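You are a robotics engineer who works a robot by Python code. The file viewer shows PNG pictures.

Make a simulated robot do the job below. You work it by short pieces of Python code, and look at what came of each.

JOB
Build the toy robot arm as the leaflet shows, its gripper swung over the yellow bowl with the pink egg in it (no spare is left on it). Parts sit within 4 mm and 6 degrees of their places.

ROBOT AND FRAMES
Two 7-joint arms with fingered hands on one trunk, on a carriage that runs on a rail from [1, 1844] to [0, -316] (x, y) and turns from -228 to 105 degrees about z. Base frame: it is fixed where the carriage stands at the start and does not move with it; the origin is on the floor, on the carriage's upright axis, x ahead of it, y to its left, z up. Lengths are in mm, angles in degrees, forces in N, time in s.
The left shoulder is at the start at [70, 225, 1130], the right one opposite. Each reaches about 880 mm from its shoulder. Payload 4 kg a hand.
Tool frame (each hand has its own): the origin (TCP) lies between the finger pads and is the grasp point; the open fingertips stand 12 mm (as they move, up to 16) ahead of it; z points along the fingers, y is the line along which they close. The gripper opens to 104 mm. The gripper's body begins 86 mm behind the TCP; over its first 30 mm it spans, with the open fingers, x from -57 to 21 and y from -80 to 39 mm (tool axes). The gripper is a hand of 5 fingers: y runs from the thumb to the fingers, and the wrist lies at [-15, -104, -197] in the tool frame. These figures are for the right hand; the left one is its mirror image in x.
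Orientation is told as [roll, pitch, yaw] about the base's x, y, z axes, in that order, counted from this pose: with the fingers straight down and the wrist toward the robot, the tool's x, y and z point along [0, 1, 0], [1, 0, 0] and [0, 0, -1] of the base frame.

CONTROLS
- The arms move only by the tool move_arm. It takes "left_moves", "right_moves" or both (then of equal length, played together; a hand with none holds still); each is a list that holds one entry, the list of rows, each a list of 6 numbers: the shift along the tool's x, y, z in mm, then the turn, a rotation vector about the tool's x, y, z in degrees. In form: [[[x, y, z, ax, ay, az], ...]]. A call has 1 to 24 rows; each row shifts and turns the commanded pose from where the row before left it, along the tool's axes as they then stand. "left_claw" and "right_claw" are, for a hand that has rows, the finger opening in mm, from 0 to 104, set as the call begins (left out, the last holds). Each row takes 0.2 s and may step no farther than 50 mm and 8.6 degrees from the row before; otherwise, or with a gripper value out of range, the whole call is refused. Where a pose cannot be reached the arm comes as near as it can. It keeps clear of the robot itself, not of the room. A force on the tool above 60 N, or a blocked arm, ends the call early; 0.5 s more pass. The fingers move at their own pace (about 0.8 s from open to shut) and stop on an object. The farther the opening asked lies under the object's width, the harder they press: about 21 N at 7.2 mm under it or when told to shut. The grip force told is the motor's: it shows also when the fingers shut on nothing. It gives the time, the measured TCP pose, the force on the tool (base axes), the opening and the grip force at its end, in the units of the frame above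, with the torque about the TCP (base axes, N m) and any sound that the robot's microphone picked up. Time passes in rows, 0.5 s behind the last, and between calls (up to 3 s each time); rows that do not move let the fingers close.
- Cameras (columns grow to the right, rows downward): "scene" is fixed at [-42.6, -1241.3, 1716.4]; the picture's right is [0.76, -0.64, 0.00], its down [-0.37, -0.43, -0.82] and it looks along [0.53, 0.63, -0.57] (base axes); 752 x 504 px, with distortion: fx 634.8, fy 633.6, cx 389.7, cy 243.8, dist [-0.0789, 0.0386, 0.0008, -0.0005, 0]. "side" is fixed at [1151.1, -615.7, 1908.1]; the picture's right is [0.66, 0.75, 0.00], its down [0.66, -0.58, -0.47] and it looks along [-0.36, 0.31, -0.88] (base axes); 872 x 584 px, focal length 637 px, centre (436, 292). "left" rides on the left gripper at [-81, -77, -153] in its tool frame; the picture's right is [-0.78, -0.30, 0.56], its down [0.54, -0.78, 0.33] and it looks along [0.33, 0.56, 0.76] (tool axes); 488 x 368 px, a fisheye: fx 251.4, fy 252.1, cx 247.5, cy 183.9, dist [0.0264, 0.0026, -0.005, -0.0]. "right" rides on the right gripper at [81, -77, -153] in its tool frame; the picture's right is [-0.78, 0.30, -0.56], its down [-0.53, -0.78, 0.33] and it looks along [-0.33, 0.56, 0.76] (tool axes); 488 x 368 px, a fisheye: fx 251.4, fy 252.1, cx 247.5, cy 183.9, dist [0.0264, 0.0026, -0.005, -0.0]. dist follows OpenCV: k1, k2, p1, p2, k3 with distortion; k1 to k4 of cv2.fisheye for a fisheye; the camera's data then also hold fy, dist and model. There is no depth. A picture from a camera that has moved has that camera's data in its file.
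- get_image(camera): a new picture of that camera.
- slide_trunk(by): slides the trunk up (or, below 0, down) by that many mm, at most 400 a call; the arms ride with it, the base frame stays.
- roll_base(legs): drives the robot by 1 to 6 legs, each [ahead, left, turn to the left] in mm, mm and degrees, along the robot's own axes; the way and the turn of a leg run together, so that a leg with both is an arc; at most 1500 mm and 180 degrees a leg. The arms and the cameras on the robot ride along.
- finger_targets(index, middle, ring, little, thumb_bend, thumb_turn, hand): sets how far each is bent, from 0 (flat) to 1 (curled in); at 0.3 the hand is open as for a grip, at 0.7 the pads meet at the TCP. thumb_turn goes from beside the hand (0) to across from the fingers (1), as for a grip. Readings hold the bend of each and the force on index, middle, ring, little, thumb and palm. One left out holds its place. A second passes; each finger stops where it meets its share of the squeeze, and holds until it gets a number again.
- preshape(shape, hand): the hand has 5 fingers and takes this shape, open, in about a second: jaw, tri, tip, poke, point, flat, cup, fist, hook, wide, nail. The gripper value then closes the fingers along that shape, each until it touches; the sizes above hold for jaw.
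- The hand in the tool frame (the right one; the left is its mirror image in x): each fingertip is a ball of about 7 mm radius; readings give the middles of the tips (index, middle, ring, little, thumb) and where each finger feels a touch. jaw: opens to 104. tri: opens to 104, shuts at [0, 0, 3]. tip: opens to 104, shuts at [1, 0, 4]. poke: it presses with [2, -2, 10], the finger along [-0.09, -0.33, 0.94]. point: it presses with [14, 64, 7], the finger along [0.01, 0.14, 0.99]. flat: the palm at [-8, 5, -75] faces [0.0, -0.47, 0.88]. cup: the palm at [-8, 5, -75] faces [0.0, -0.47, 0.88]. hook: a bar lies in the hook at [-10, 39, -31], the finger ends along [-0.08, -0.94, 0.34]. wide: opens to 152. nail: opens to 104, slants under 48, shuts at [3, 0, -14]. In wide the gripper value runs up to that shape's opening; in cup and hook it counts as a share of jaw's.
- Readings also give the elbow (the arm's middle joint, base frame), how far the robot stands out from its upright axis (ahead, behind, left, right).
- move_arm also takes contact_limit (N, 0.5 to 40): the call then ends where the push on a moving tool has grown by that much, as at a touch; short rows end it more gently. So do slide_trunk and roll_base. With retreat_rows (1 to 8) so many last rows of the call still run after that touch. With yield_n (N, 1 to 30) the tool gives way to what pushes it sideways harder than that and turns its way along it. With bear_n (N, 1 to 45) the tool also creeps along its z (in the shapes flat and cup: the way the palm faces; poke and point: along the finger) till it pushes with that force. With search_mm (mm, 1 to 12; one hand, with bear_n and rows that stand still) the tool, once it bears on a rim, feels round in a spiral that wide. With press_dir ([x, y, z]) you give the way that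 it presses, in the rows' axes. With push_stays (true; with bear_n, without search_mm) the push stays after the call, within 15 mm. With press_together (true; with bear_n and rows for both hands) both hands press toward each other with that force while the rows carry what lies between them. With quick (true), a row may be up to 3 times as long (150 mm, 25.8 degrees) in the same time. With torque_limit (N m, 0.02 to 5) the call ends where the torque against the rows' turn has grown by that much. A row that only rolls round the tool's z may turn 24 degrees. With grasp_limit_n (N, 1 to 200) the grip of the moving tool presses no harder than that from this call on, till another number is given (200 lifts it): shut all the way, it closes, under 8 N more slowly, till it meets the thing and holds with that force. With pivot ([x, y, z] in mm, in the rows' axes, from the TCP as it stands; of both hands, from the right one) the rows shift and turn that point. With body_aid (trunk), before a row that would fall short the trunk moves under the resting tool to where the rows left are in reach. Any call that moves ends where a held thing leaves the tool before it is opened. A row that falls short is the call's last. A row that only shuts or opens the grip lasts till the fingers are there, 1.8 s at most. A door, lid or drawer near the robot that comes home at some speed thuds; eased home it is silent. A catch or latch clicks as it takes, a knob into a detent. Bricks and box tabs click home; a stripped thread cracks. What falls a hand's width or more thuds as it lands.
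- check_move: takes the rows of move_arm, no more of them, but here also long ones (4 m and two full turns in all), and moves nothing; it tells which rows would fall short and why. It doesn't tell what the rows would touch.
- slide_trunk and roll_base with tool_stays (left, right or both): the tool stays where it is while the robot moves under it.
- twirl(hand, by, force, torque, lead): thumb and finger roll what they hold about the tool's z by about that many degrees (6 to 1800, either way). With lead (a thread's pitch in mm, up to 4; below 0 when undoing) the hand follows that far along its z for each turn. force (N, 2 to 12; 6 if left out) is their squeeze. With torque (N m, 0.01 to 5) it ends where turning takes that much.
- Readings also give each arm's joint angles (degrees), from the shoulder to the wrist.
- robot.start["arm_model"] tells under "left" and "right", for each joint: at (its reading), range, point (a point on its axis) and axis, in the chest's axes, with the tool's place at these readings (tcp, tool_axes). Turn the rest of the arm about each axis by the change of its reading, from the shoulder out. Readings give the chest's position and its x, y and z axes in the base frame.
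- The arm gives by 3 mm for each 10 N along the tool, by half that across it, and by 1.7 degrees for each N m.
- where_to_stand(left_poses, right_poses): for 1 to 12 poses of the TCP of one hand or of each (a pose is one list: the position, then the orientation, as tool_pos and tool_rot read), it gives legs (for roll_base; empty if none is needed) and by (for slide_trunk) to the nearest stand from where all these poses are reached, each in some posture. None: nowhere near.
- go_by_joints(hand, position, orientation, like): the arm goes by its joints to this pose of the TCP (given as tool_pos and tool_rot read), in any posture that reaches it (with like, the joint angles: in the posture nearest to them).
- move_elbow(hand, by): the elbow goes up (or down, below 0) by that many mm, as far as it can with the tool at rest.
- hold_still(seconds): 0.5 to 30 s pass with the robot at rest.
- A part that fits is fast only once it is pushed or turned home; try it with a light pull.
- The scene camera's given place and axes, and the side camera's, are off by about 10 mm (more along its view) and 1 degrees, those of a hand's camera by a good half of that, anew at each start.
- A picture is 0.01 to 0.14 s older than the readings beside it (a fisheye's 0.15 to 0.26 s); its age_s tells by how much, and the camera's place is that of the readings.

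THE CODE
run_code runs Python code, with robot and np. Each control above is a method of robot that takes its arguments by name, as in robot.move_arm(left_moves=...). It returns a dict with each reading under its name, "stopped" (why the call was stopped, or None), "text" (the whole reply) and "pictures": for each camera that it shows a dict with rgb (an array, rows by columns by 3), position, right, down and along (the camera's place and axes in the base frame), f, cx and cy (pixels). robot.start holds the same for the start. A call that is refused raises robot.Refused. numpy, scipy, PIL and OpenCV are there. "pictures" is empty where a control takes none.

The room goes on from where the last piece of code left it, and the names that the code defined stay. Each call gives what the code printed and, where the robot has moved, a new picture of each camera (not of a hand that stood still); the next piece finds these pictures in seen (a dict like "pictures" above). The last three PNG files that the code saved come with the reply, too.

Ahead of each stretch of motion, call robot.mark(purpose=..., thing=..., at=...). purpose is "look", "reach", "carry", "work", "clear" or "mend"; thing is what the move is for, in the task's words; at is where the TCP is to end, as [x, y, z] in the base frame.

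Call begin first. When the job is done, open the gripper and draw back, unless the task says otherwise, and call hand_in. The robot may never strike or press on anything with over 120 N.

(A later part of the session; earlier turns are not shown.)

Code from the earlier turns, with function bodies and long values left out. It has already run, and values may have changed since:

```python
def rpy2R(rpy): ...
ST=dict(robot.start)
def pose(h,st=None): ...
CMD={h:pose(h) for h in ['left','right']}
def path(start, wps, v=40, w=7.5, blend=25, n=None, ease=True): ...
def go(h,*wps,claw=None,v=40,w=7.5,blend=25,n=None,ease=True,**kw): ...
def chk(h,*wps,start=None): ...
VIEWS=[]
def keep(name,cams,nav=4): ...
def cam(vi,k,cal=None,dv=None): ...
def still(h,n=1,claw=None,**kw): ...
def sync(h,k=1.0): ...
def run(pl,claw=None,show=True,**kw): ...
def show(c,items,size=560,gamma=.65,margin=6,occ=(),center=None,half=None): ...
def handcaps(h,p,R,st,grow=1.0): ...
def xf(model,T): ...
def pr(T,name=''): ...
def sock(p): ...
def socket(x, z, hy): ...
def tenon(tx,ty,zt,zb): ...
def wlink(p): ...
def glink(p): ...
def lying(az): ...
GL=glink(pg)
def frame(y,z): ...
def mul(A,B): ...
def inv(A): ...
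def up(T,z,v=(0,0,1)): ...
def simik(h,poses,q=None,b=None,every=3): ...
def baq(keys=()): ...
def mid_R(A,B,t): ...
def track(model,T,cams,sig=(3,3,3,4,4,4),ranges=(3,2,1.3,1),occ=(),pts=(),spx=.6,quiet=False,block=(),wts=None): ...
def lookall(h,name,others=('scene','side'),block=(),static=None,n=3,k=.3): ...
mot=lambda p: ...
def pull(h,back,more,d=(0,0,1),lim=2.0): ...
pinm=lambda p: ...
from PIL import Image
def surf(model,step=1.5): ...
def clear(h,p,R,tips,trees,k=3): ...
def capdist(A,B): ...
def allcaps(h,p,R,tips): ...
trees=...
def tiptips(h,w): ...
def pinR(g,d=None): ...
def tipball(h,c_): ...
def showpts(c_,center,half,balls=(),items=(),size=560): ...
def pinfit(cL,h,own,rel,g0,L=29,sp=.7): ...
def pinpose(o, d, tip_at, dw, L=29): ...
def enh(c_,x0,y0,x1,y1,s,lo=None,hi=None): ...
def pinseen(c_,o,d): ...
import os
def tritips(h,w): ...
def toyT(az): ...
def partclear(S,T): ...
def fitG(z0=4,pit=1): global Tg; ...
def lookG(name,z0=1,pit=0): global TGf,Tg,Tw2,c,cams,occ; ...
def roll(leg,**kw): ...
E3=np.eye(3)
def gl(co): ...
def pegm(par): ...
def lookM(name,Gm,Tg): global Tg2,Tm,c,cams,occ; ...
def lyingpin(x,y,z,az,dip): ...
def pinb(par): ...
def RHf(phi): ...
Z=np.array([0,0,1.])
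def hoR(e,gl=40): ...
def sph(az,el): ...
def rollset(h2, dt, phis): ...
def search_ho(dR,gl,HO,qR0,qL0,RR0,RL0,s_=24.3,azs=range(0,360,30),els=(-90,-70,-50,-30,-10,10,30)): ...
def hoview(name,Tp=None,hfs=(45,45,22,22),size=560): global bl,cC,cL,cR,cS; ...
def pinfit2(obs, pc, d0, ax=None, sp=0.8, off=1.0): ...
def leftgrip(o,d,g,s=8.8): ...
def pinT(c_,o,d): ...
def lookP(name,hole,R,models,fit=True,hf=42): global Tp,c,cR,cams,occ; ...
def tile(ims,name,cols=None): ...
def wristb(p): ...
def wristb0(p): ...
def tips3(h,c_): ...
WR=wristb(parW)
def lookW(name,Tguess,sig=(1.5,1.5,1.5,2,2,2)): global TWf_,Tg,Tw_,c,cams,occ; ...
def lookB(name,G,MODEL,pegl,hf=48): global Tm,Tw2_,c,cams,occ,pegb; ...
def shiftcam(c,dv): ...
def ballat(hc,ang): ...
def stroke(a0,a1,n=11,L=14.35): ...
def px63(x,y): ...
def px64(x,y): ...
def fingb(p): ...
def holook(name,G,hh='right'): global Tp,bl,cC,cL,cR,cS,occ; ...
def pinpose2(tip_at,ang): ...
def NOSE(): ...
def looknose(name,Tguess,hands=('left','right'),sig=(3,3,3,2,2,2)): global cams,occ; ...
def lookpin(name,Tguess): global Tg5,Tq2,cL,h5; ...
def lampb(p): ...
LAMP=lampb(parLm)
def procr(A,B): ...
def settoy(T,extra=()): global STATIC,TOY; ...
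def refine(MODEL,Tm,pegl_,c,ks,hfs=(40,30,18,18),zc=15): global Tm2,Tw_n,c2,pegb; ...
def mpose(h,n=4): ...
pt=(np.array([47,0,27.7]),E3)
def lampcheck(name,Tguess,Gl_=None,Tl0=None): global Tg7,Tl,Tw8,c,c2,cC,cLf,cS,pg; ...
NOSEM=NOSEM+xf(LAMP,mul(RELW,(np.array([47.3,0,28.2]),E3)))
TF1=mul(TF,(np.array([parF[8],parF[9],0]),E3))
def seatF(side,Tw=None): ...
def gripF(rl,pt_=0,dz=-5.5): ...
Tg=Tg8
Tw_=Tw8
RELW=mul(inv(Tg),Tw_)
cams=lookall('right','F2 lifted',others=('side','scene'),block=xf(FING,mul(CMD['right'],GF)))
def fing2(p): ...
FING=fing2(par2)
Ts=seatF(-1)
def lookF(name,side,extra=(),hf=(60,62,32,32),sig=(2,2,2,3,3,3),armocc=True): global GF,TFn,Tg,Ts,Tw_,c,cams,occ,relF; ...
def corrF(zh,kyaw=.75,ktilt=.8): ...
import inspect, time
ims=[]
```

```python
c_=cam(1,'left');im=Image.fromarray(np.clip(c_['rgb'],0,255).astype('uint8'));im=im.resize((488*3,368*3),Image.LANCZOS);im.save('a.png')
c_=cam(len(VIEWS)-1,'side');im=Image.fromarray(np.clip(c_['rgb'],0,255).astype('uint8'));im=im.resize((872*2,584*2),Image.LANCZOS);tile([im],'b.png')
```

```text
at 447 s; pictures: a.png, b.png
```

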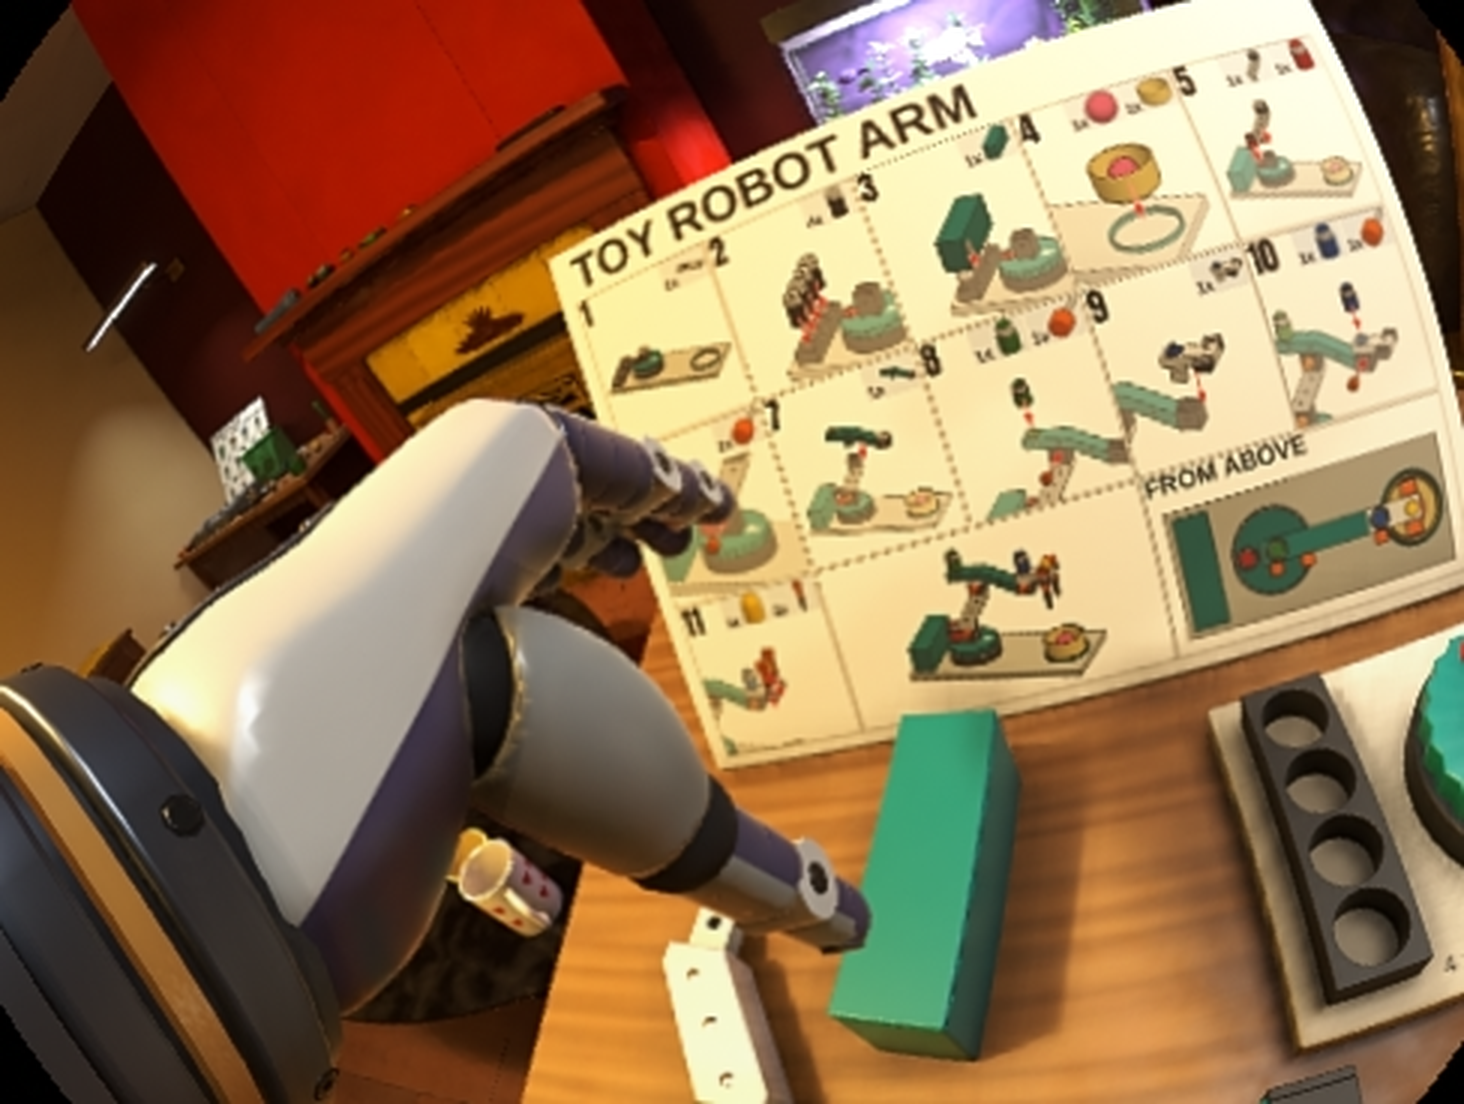

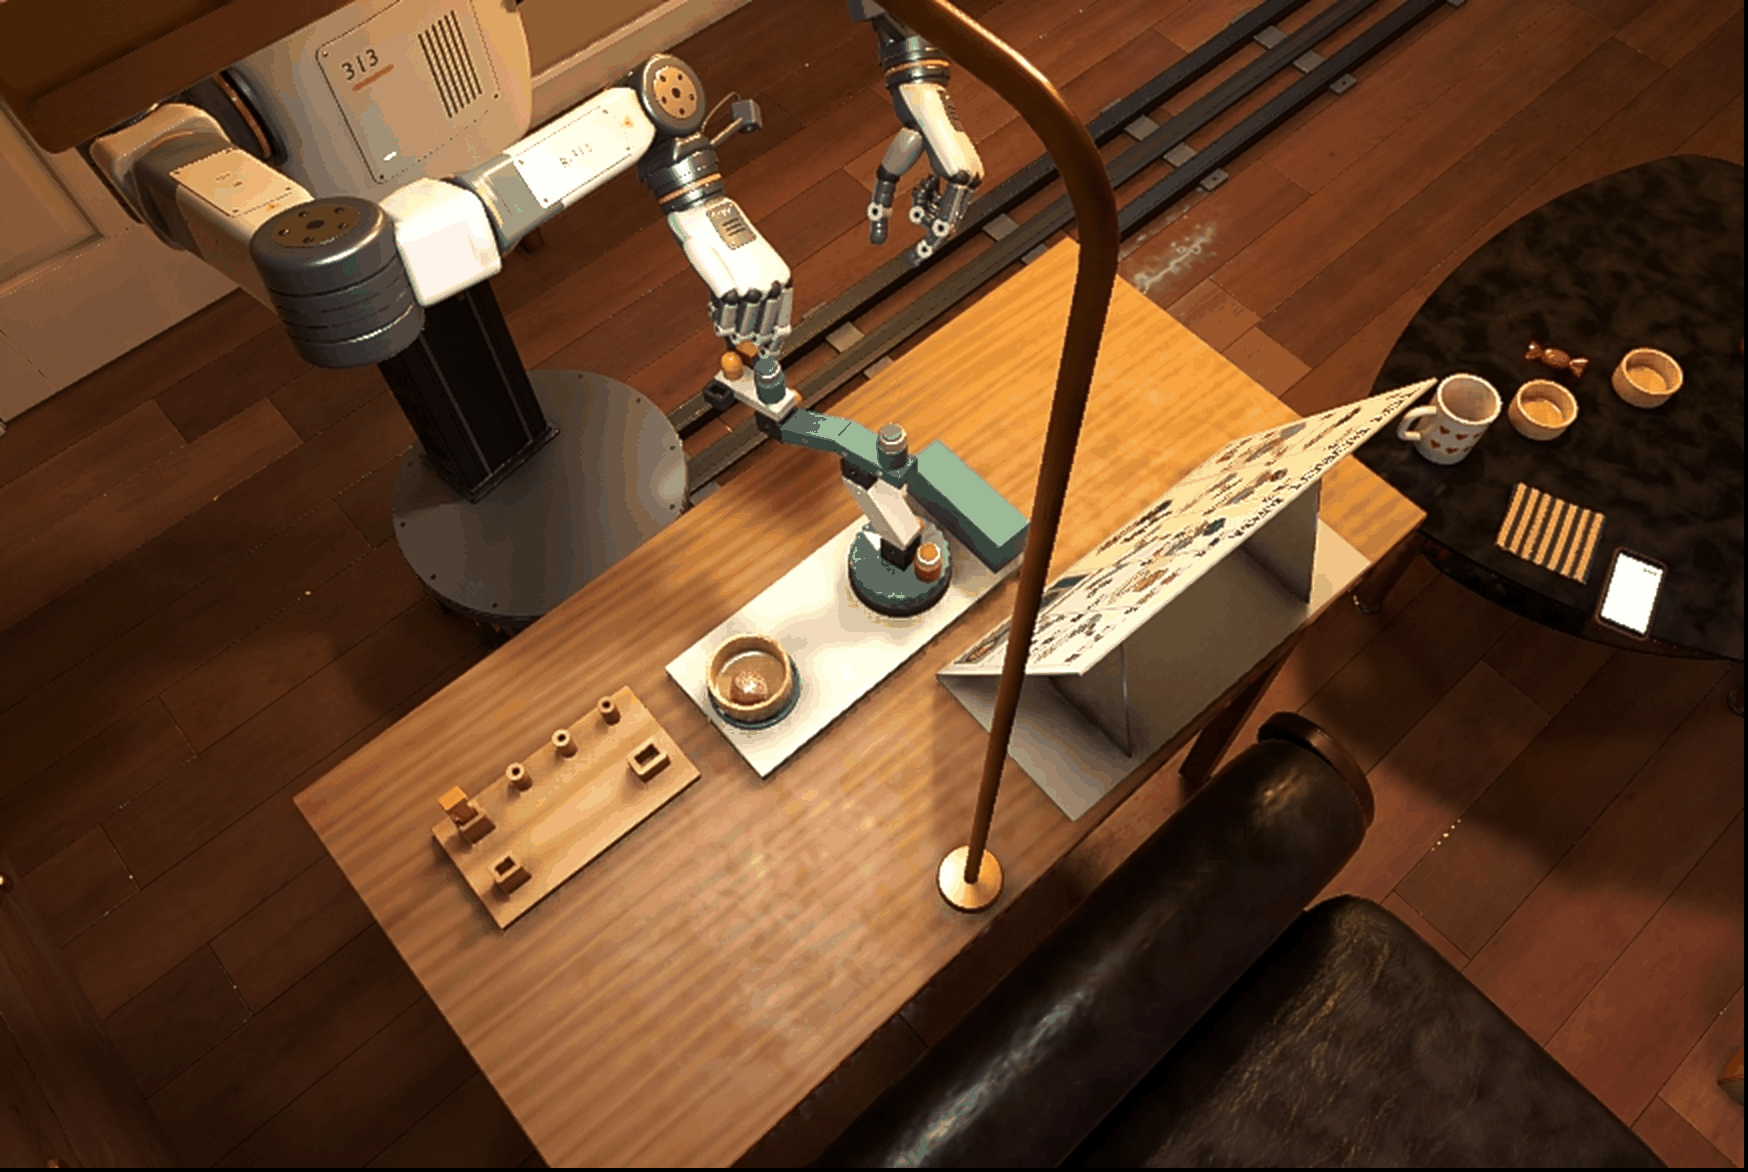

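```python
ims=[]
for vi in (115,117,118,120):
    s=VIEWS[vi]['st']
    ks=[cam(vi,k) for k in ('left','side','scene') if k in VIEWS[vi]]
    oc=handcaps('right',np.array(s['right_tool_pos']),rpy2R(s['right_tool_rot']),s,2)
    Tq=track(WR,Tw_,ks,sig=(3,3,4,2,3,2),occ=oc,ranges=(4,3,2,1.3,1,1),block=xf(NOSEM[:len(GL)+3]+NOSEM[-4:],Tg),quiet=True)
    Tl0=mul(Tq,(np.array([47.3,0,28.2+2]),E3))
    Tl=track(LAMP,Tl0,ks,sig=(.7,.7,4,2,2,.1),occ=oc,ranges=(4,3,2,1.3,1,1),block=xf(WR,Tq),quiet=True)
    print(vi,VIEWS[vi]['name']);pr(Tq);pr(mul(inv(Tq),Tl))
    for k in ks[:2]: ims.append(show(k,[(LAMP,Tl),(WR,Tq,(0,255,0))],center=Tl0[0],half=24 if k.get('model')=='fisheye' else 16,size=440,gamma=.6))
tile(ims,'a.png',4)
```

```text
115 lamp on
 [ 562.15 -237.18  946.88] [   0.64    3.93 -168.61]
 [47.42 -0.67 29.24] [ 0.88 -0.57  0.06]
117 lamp pressed 2
 [ 560.17 -236.9   943.63] [   0.92    4.8  -168.63]
 [46.99 -0.17 29.74] [ 0.63 -0.89  0.06]
118 lamp pressed 3
 [ 561.21 -239.51  947.78] [  -0.73    2.02 -170.59]
 [48.01 -0.36 27.09] [1.02 1.03 0.06]
120 lamp pulled 2
 [ 562.1  -237.2   950.32] [   0.67    0.99 -168.39]
 [47.56 -0.2  28.42] [-0.17 -0.5   0.  ]
at 447 s; pictures: a.png
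```

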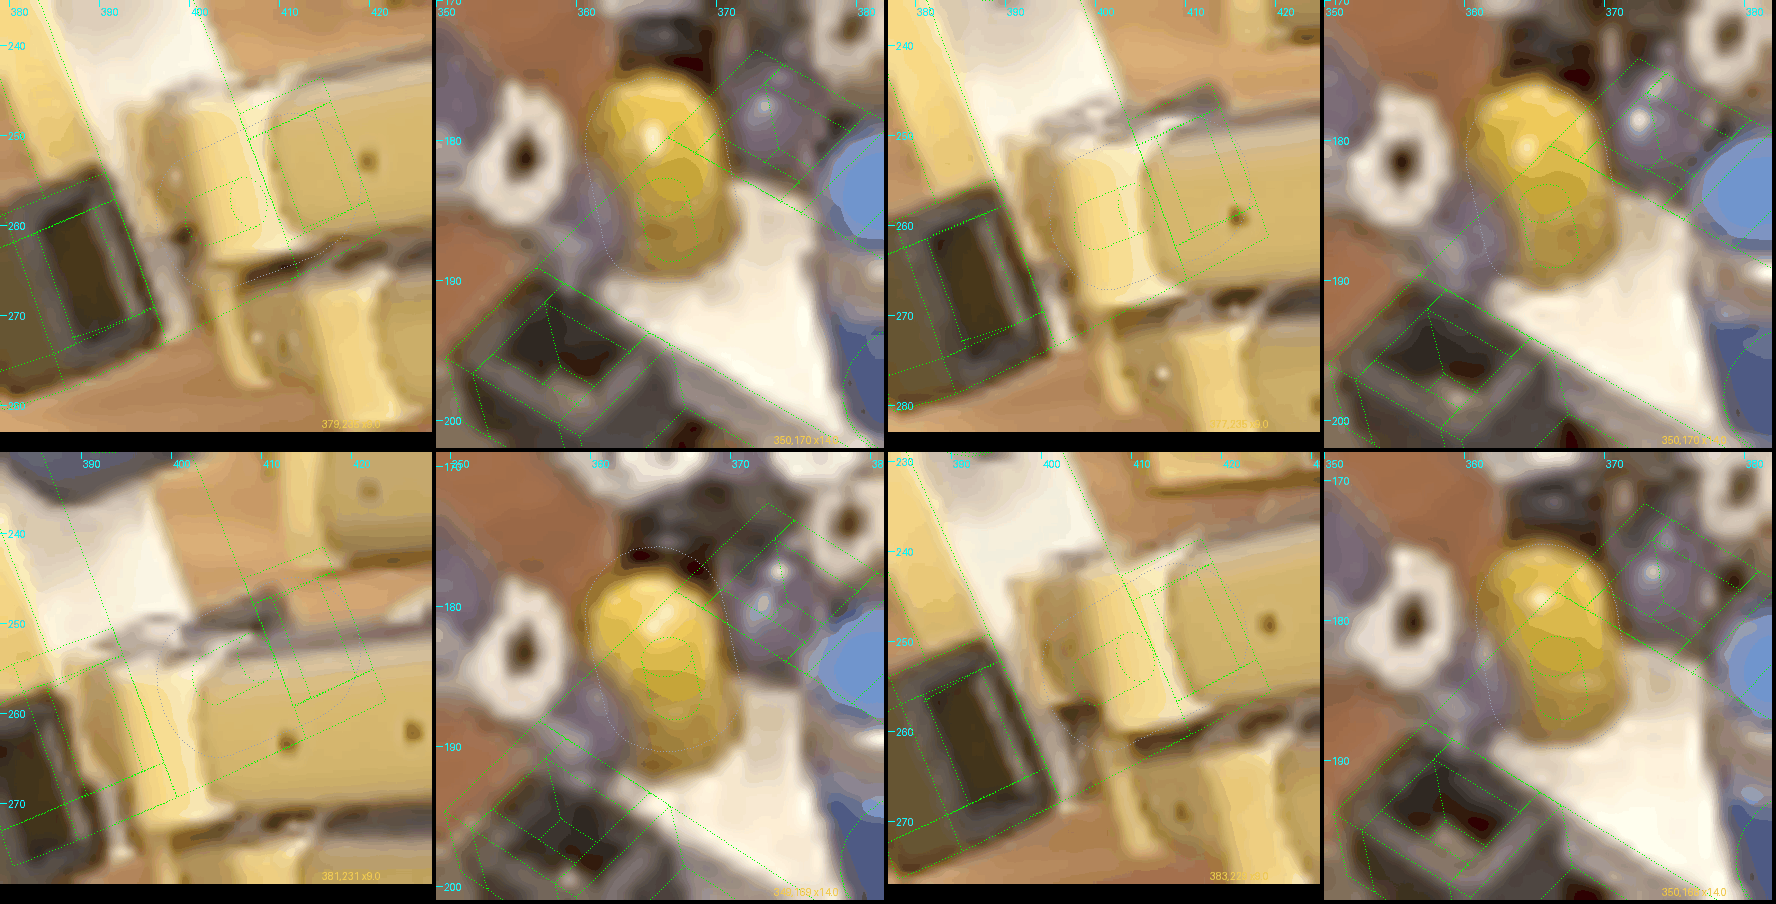

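```python
ims=[]
for k,ce,hf in (('side',(640,-230,880),110),('scene',(640,-230,880),90),('left',(640,-230,880),120)):
    A=[]
    for vi in (118,129):
        c_=cam(vi,k);A.append(show(c_,[],center=np.array(ce,float),half=hf,size=640,gamma=.7))
    a=np.array(A[0].convert('L'));b=np.array(A[1].convert('L'))
    ims+=[A[0],A[1],Image.fromarray(np.dstack([a,b,b]))]
tile(ims,'a.png',3)
```

```text
at 447 s; pictures: a.png
```

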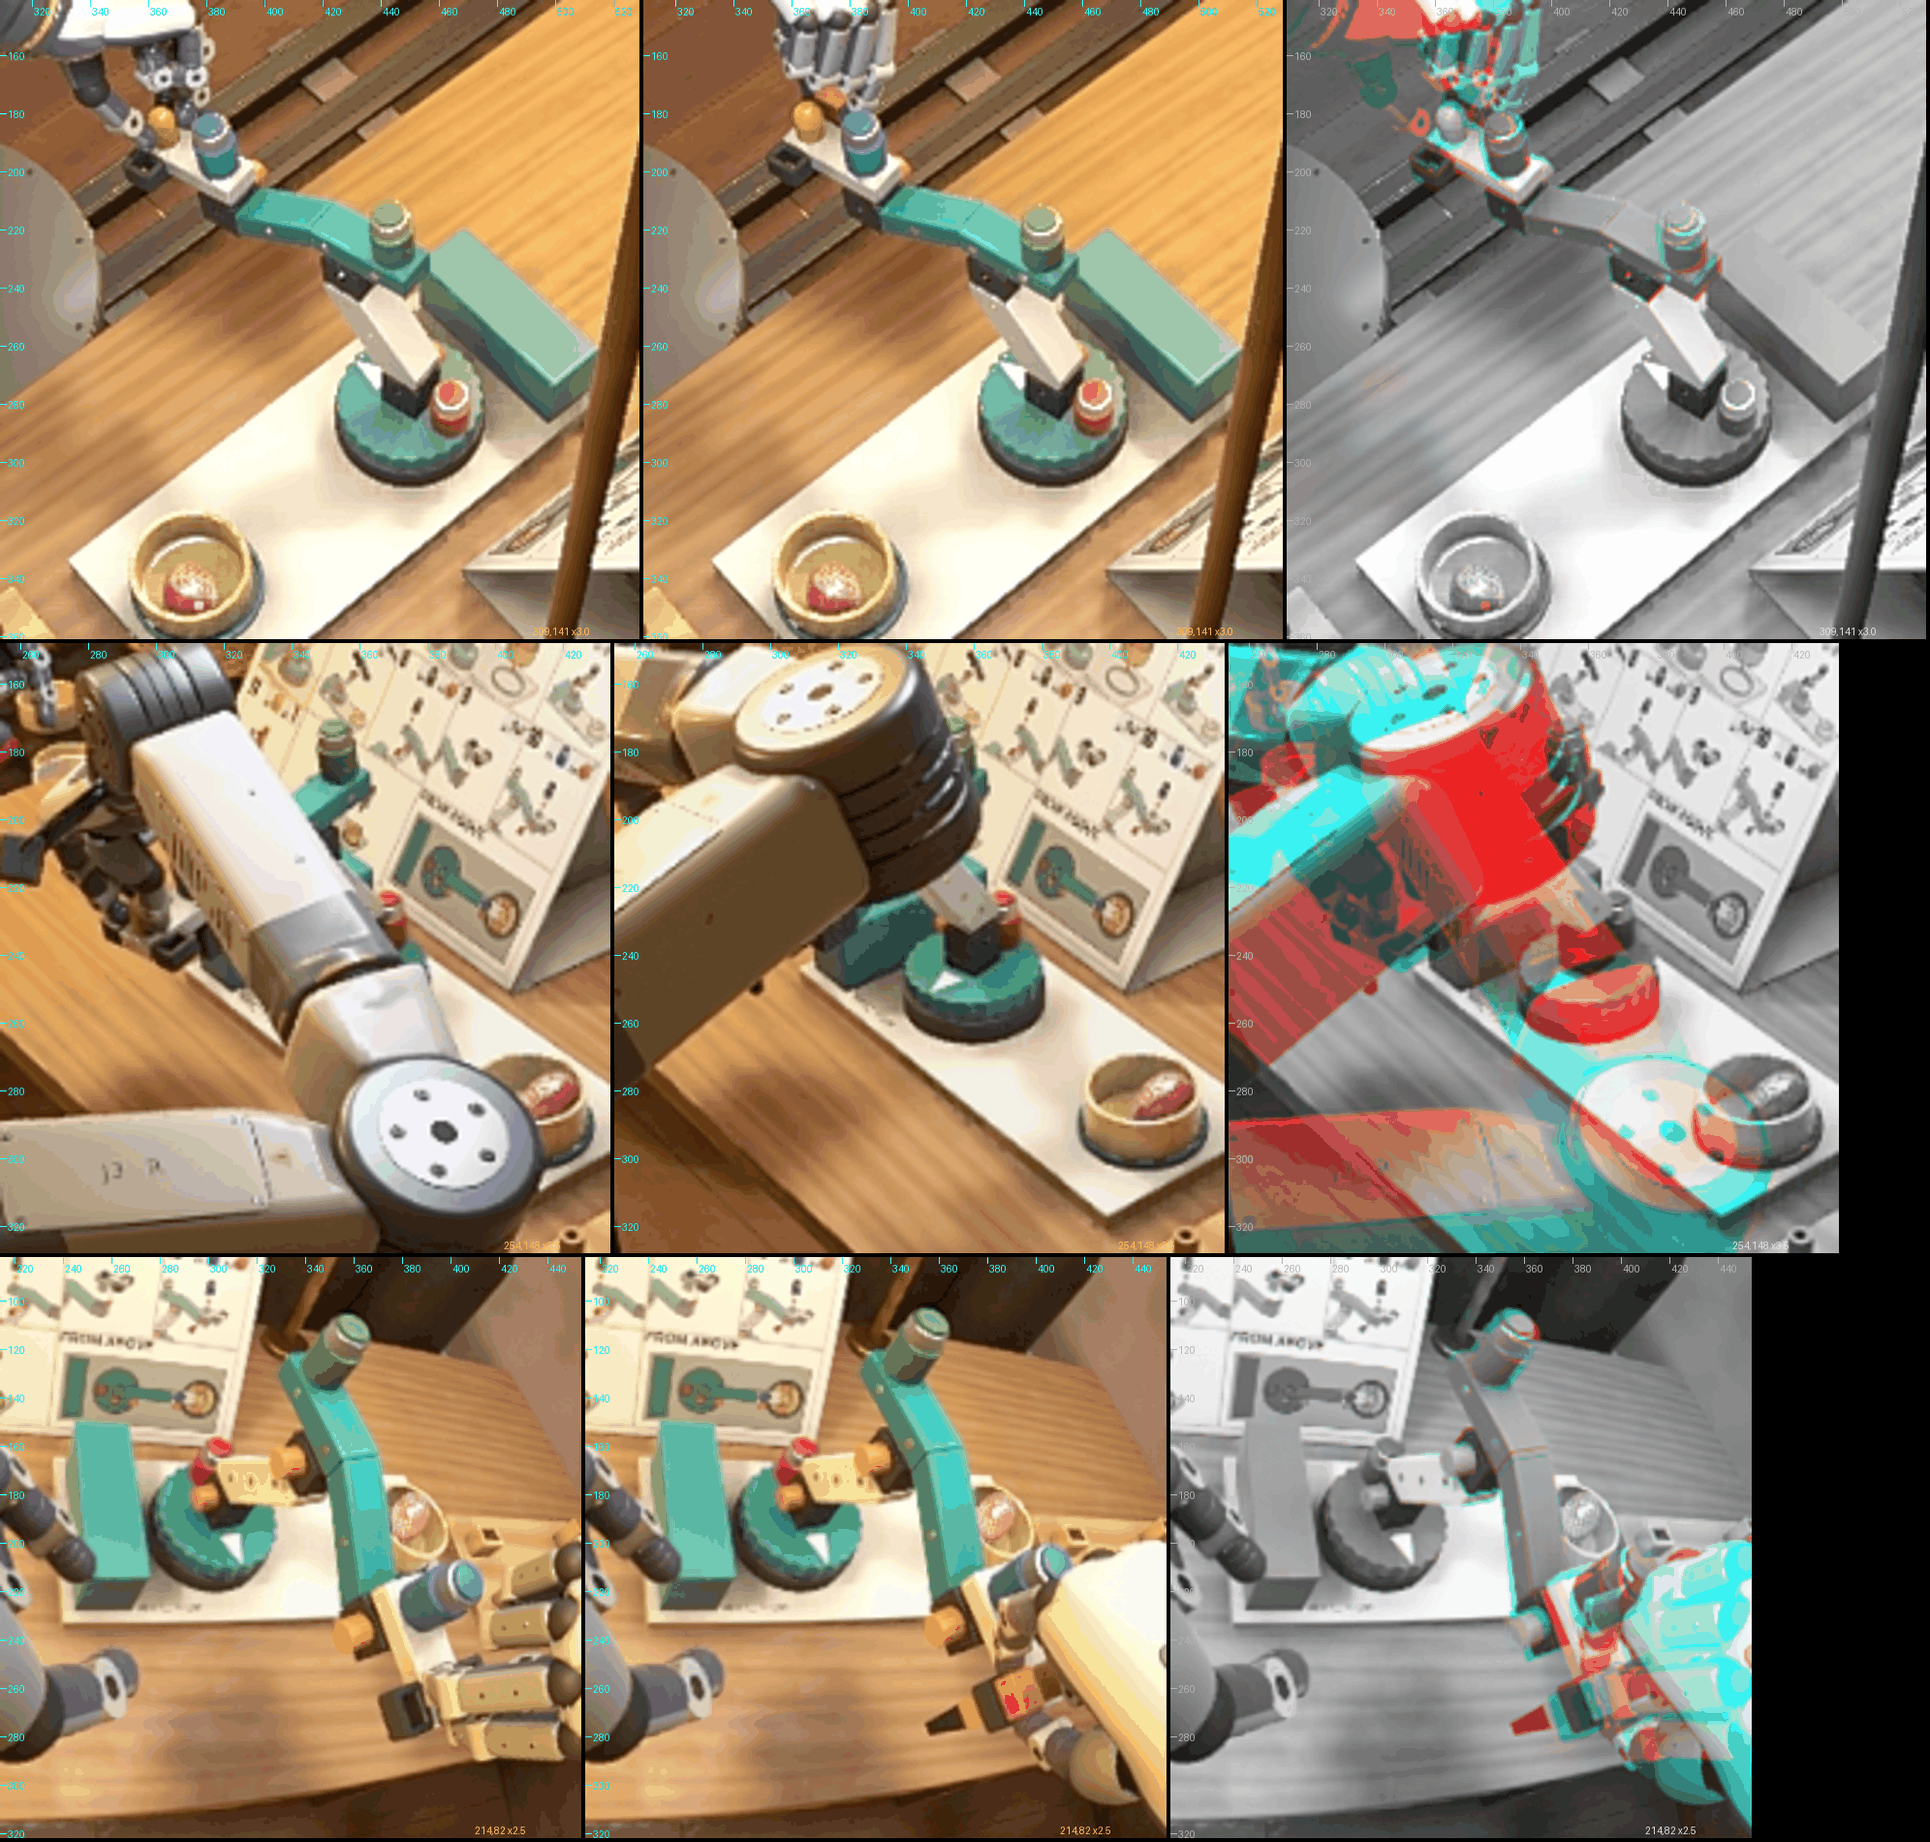

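```python
out_=Tw_[1][:,0]*[1,1,0];out_/=np.linalg.norm(out_)
d_=-Z+.33*out_;d_/=np.linalg.norm(d_)
P0F=CMD['right']
robot.mark(purpose='work',thing='orange finger',at=list(map(float,CMD['right'][0]+d_*8)))
r=still('right',9,bear_n=11,press_dir=list(map(float,CMD['right'][1].T@d_)))
print(r['text'][-1500:])
print(r.get('heard'),r.get('right_mean force'),r.get('right_touch'))
```

```text
t 449.0 right [505.4, -222.6, 979.9] [-20.5, -7.8, 11.1] F [0.7, -0.4, 10.7] M [-0.04, 0.0, -0.01] w 18.4 gf 14.1 ff [14.9, 0.0, 0.1, 0.1, 13.8, 0.0]
_tool_pos: [533.1, -59.0, 1025.3]
left_tool_rot: [-44.2, 3.8, 12.9]
left_ft_force: [-0.1, 0.1, 0.8]
left_mean force: [-0.03, 0.22, 0.07]
left_moment: [-0.01, -0.02, -0.01]
left_grip_width: 23.6
left_gripper_force: 0.1
left_shape: tip
left_bend: [0.59, 0.93, 0.95, 0.96, 0.6, 1.0]
left_finger forces: [0.1, 0.0, 0.1, 0.0, 0.0, 0.0]
left_fingertips: [[-0.7, 20.0, 3.3], [8.1, -4.8, -47.2], [25.0, -6.4, -54.8], [35.7, -8.1, -61.7], [0.6, -20.1, 3.4]]
left_joint angles: [73.7, 67.1, -65.2, 113.2, 82.4, -49.6, 68.6]
left_elbow: [146.3, 235.5, 1098.3]
right_tool_pos: [505.4, -222.6, 979.9]
right_tool_rot: [-20.5, -7.8, 11.1]
right_ft_force: [0.7, -0.4, 10.7]
right_mean force: [0.67, 0.55, 9.29]
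right_moment: [-0.04, 0.0, -0.01]
right_grip_width: 18.4
right_gripper_force: 14.1
right_shape: tip
right_bend: [0.64, 1.0, 1.0, 1.0, 0.65, 1.0]
right_finger forces: [14.9, 0.0, 0.1, 0.1, 13.8, 0.0]
right_fingertips: [[0.0, 15.9, 2.7], [-9.1, -3.5, -57.6], [-25.3, -3.6, -66.3], [-36.7, -6.7, -70.6], [0.2, -13.4, 2.1]]
right_touch: [[-0.3, 11.8, 2.9], -, -, -, [0.3, -8.0, 2.6]]
right_joint angles: [105.0, 5.6, -100.6, 105.2, 58.6, -99.5, 88.5]
right_elbow: [425.0, -505.3, 1217.2]
right joints allow a turn about the tool's z of: [70.0, -190.0]
trunk travel left (down, up): [-629.0, 311.0]
robot x, y, heading: [0.9, -315.9, 7.2]
stands out: [606.0, 228.0, 2377.0, 301.0]
chest position: [-1.0, -317.0, 1133.9]
chest axes: [[0.9919, 0.1273, 0.0011], [-0.1273, 0.9919, 0.0001], [-0.0011, -0.0002, 1.0]]
None [0.67, 0.55, 9.29] [[-0.3, 11.8, 2.9], None, None, None, [0.3, -8.0, 2.6]]
at 449 s; pictures: scene, side
```

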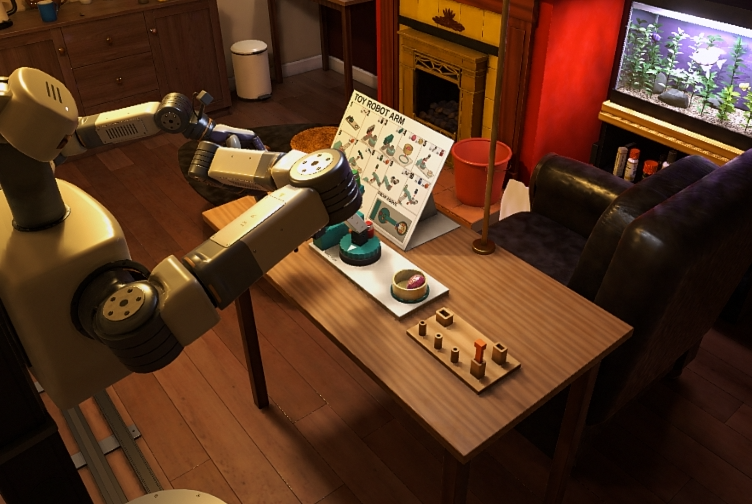

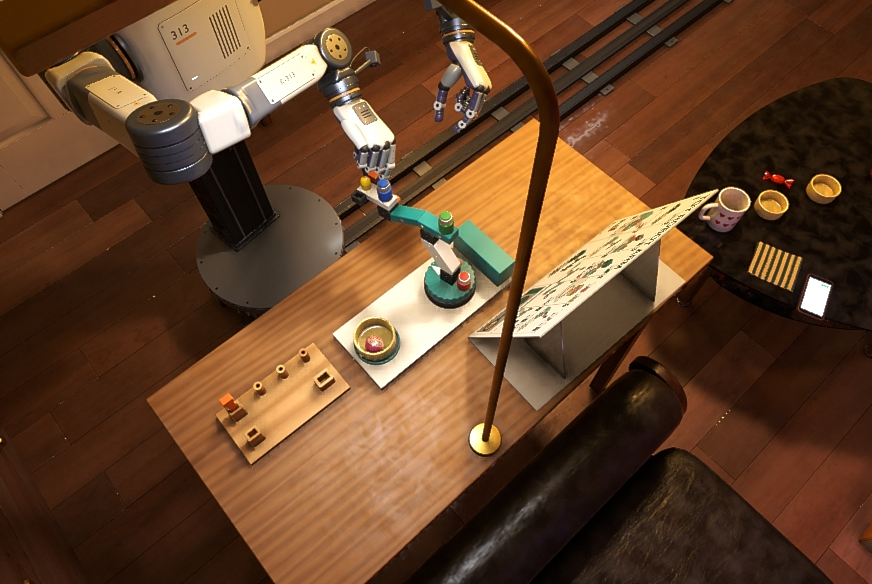

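```python
lookF('F2 pressed 3',-1)
print(ST['right_ft_force'])
```

```text
reloc2 [ 1.41 -0.73  0.16 -0.09  0.4   0.06] n 843 scores [401, 401, 399, 396, 396]
reloc2 [ 2.42 -1.29 -0.02  0.25  0.73  0.01] n 772 scores [348, 346, 346, 345, 343]
seen-cmd [ 1.16 -1.35  0.21]
track [ 0.02 -0.28 -0.16  0.03 -0.3   0.11] +- [0.21 0.3  0.22 0.57 0.35 0.26] n/med [(47, 0.21), (181, 0.19), (13, 0.5)]
 [ 562.47 -237.5   947.32] [   0.9    3.6 -168.2]
track [-1.9   1.32  1.    0.04 -0.05  0.03] +- [0.7  0.52 0.63 0.26 0.23 0.19] n/med [(99, 0.33)]
track [-2.23  2.7   2.94 -2.45 -2.05  4.39] +- [0.22 0.2  0.21 0.19 0.2  0.79] n/med [(110, 0.34), (62, 0.23), (14, 0.24), (8, 0.62)]
 [-0.3  -0.09  2.14] [ 0.51 -1.34  1.48]
tip rel mouth [  1.7   0.7 -71.2] in hand [-1.5  1.5 -6.6]
[0.7, -0.4, 10.7]
at 449 s; pictures: a.png
```

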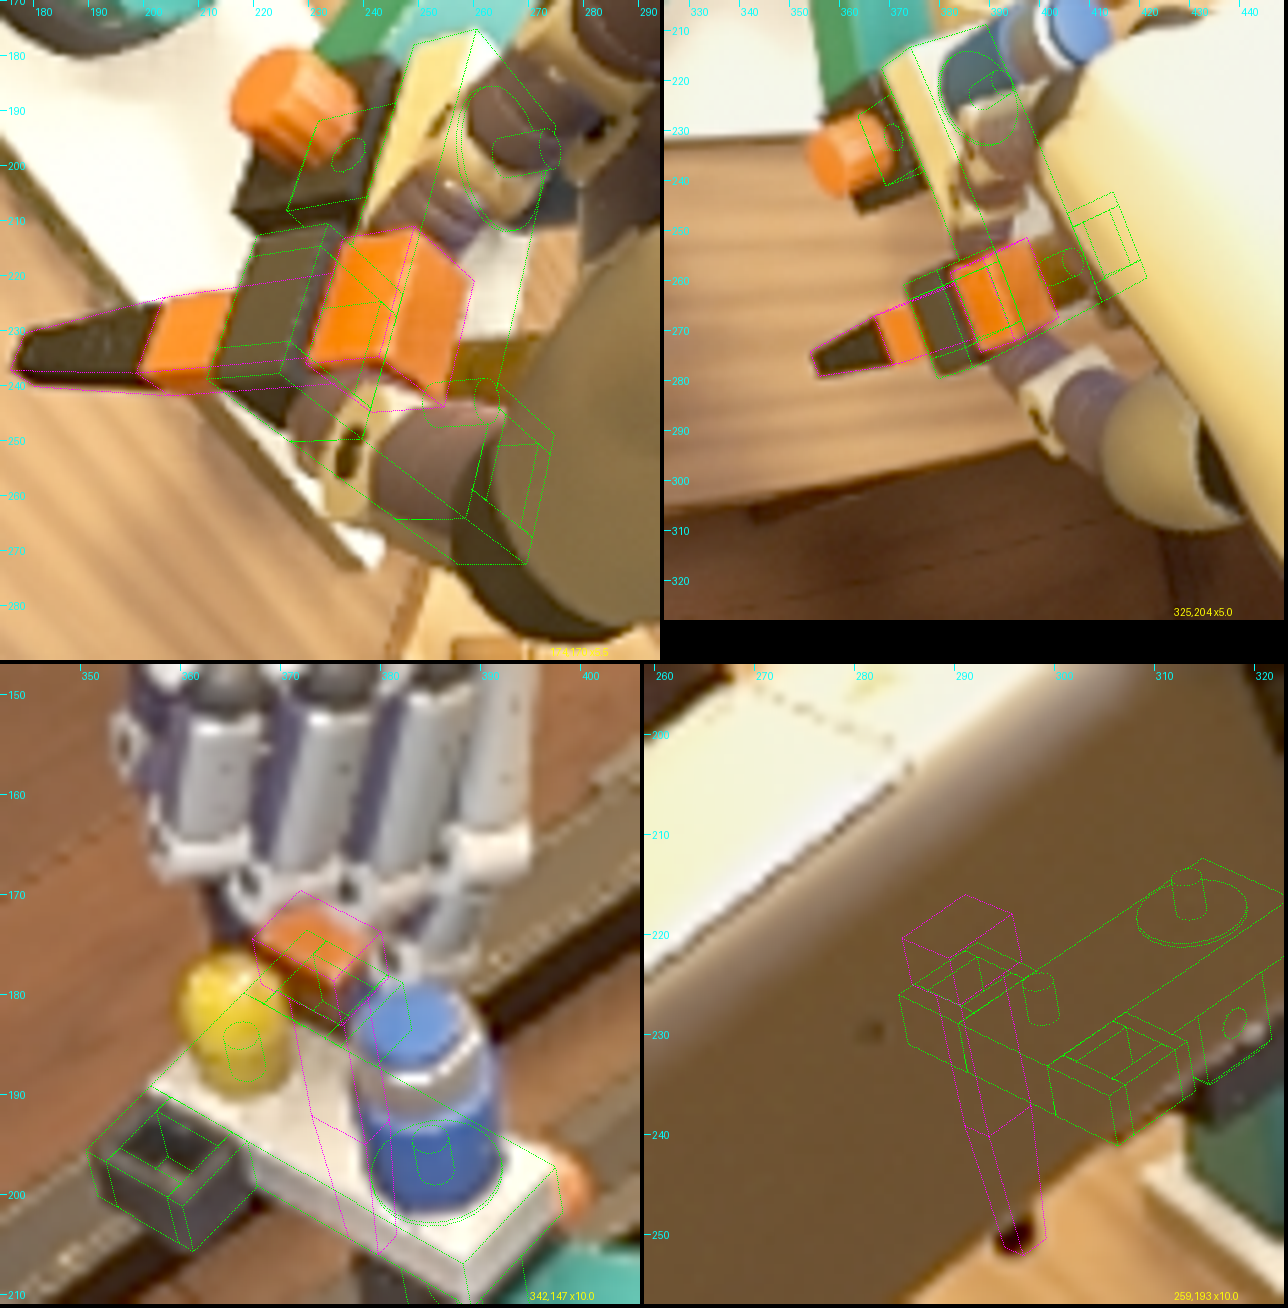

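```python
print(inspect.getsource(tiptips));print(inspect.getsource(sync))
Tg_=mul(Tw_,inv(RELW));settoy(Tg_)
pR=(cams[0]['tp'],cams[0]['tR'])
for w_ in (18.4,24,26,28):
    print(w_,[clear('right',pR[0]+Z*dz,pR[1],tiptips(w_),{'toy':trees['toy']},3) for dz in (1.5,10,25)])
print(chk('right',(CMD['right'][0]+Z*50,CMD['right'][1]),(np.array([560,-420,1085.]),mid_R(CMD['right'][1],mul(TF1,gripF(11,-4))[1],.5)),up(mul(TF1,gripF(11,-4)),60),up(mul(TF1,gripF(11,-4)),0))[:600])
```

```text
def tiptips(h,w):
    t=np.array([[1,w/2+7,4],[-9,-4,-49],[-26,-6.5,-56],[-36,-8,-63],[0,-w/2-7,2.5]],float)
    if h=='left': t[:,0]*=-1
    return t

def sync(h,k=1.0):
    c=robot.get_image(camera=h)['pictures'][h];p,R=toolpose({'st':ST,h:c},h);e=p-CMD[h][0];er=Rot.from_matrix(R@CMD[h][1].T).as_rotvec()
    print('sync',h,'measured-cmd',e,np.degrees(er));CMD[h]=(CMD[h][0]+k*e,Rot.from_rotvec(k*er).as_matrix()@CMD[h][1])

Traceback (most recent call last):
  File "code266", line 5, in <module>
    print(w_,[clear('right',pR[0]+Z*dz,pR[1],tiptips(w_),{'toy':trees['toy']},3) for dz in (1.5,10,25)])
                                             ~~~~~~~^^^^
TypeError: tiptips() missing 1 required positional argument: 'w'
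at 449 s; pictures: none, as the robot has not moved
```

```python
for w_ in (18.4,24,26,28):
    print(w_,[clear('right',pR[0]+Z*dz,pR[1],tiptips('right',w_),{'toy':trees['toy']},2) for dz in (1.5,10,25)])
G1=mul(TF1,gripF(11,-4));pr(G1)
print(chk('right',(CMD['right'][0]+Z*50,CMD['right'][1]),(np.array([560,-420,1085.]),mid_R(CMD['right'][1],G1[1],.5)),up(G1,60),G1)[:600])
wp=[(CMD['right'][0]+Z*55,CMD['right'][1]),(np.array([560,-420,1050.]),mid_R(CMD['right'][1],G1[1],.5)),up(G1,60),up(G1,16)]
P_=path(CMD['right'],wp,40,7.5,25,None,True);print(len(P_));simik('right',P_,every=2)
```

```text
18.4 [{'toy': [(-0.6, 'thD'), (-0.3, 'idxD')]}, {'toy': [(6.7, 'thD'), (7.5, 'idxD')]}, {'toy': [(12.0, 'thD'), (12.2, 'idxM')]}]
24 [{'toy': [(1.3, 'thD'), (1.8, 'idxD')]}, {'toy': [(7.6, 'thD'), (8.8, 'idxD')]}, {'toy': [(11.5, 'idxM'), (11.8, 'idxD')]}]
26 [{'toy': [(2.1, 'thD'), (2.6, 'idxD')]}, {'toy': [(8.0, 'thD'), (9.0, 'idxD')]}, {'toy': [(11.3, 'idxD'), (11.3, 'idxM')]}]
28 [{'toy': [(2.6, 'idxD'), (2.9, 'thD')]}, {'toy': [(8.5, 'thD'), (9.0, 'idxD')]}, {'toy': [(10.9, 'idxD'), (11.1, 'idxM')]}]
 [ 640.39 -669.15  874.45] [175.93 -10.97 179.65]
every row is in reach
right fingertips at the last pose, as now bent (base frame): [[638.0, -654.0, 865.0], [659.0, -677.0, 921.0], [676.0, -679.0, 926.0], [689.0, -681.0, 927.0], [638.0, -683.0, 864.0]]
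17
[ 505. -223. 1003.] [ 112.    5. -103.  105.   65.  -96.   89.] e 0 elbow [ 414. -501. 1256.] wrist [ 368. -194. 1177.]
[ 516. -261. 1038.] [ 116.   17. -102.  111.   68.  -88.   79.] e 0 elbow [ 404. -571. 1278.] wrist [ 385. -256. 1219.]
[ 534. -327. 1043.] [112.  36. -96. 117.  69. -76.  57.] e 0 elbow [ 386. -679. 1239.] wrist [ 422. -361. 1234.]
[ 553. -394. 1048.] [108.  51. -92. 114.  81. -66.  28.] e 0 elbow [ 347. -754. 1203.] wrist [ 468. -460. 1244.]
[ 573. -460. 1031.] [101.  60. -88. 105.  98. -63.  -4.] e 0 elbow [ 315. -791. 1171.] wrist [ 519. -550. 1229.]
[ 595. -527. 1000.] [ 93.  63. -83.  92. 113. -68. -33.] e 0 elbow [ 305. -802. 1145.] wrist [ 572. -633. 1196.]
[ 616. -594.  969.] [ 86.  60. -78.  72. 121. -81. -57.] e 0 elbow [ 319. -790. 1124.] wrist [ 627. -709. 1161.]
[ 637. -659.  937.] [ 85.  49. -81.  40. 125. -99. -83.] e 0 elbow [ 364. -744. 1118.] wrist [ 682. -777. 1121.]
[ 640. -669.  890.] [  81.   45.  -81.   30.  125. -100.  -91.] e 0 elbow [ 377. -724. 1098.] wrist [ 690. -788. 1074.]
at 449 s; pictures: scene, side
```

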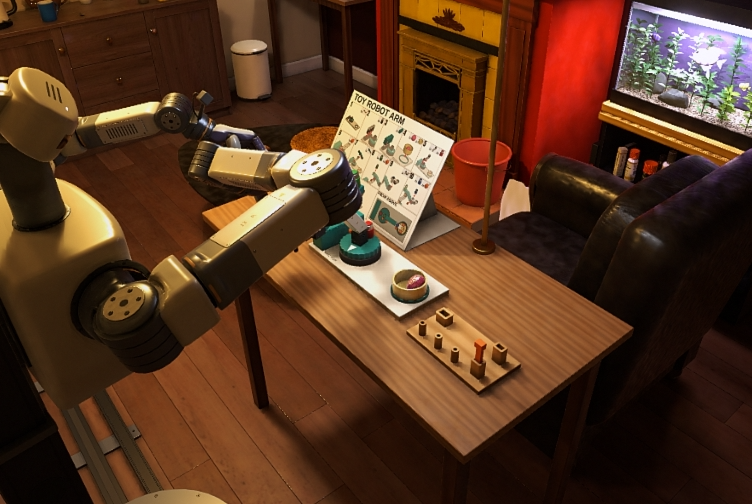

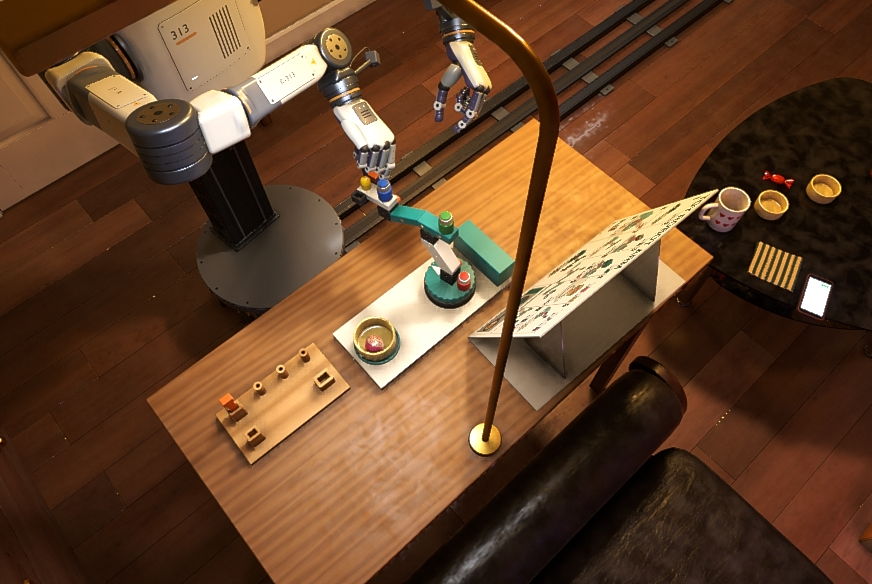

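```python
p_,R_=CMD['right']
robot.mark(purpose='clear',thing='orange finger',at=list(map(float,p_+Z*28-d_*3)))
go('right',(p_-d_*3.2,R_),n=1,ease=False)
p_,R_=CMD['right']
r=run({'right':[(p_,R_),(p_+Z*2,R_),(p_+Z*10,R_),(p_+Z*20,R_),(p_+Z*28,R_)]},{'right':26})
sync('right')
cams=lookall('right','F2 released',others=('left','side','scene'),block=xf(FING,Ts));c=cams[0]
occ=handcaps('right',c['tp'],c['tR'],ST,2)+handcaps('left',*pose('left'),ST,4)
Tw_=track(WR+xf(LAMP,(np.array([47.3,0,28.2]),E3)),Tw_,cams[1:],sig=(2,2,2,1,1,1),occ=occ,block=xf(FING,Ts)+xf(NOSEM[:len(GL)+3]+NOSEM[-4:-1],Tg));pr(Tw_)
Tw9=track(WR,Tw_,[c],sig=(2,2,2,.3,.3,.3),occ=occ,block=xf(FING,Ts)+xf(NOSEM[-4:],Tg))
c2=shiftcam(c,mul(Tw_,pt)[0]-mul(Tw9,pt)[0]);cams[0]=c2
Ts=seatF(-1)
TFn=track(FING,up(Ts,1),cams,sig=(1.5,1.5,2,3,3,3),occ=occ,block=xf(WR,Tw_)+xf(NOSEM[-4:],Tg),ranges=(4,3,2,1.3,1,1));pr(mul(inv(Ts),TFn))
tile([show(k,[(FING,TFn),(WR,Tw_,(0,255,0))],center=Ts[0]-[0,0,20],half=h_,size=640,gamma=.6) for k,h_ in zip(cams,(50,45,30,30))],'a.png',2)
```

```text
t 449.5 right [505.4, -223.0, 980.5] [-20.5, -7.6, 11.2] F [-0.2, 0.0, 8.1] M [-0.05, 0.02, 0.01] w 18.4 gf 14.4 ff [13.9, 0.1, 0.0, 0.1, 14.1, 0.0]
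t 452.4 right [507.3, -223.0, 1004.7] [-20.5, -7.6, 11.2] F [0.2, 0.7, 0.6] M [-0.01, -0.05, -0.01] w 27.3 gf 0.2 ff [0.0, 0.0, 0.1, 0.0, 0.1, 0.0]
sync right measured-cmd [ 0.79 -1.08 -6.2 ] [-0.1   0.2   0.08]
reloc2 [-0.66 -0.53  0.05 -0.09 -0.01  0.06] n 918 scores [451, 451, 451, 451, 450]
reloc2 [ 0.42 -1.91  0.14  0.32  0.2  -0.13] n 820 scores [355, 354, 354, 354, 354]
seen-cmd [-0.66 -0.53  0.05]
track [-0.37  0.13  0.4  -0.68  0.65 -0.01] +- [0.17 0.26 0.19 0.43 0.3  0.21] n/med [(147, 0.36), (192, 0.23), (36, 0.46)]
 [ 562.1  -237.38  947.72] [   1.44    2.82 -168.18]
track [-1.41  0.95  1.83 -0.25 -0.05 -0.09] +- [0.48 0.37 0.46 0.26 0.22 0.18] n/med [(152, 0.33)]
track [-1.14  0.04  1.17 -0.4  -0.52  1.89] +- [0.15 0.16 0.18 0.17 0.15 0.65] n/med [(132, 0.29), (84, 0.21), (24, 0.26), (10, 0.48)]
 [-0.22 -1.    2.23] [ 0.47 -0.41  1.9 ]
at 452 s; pictures: scene, right, side, a.png
```

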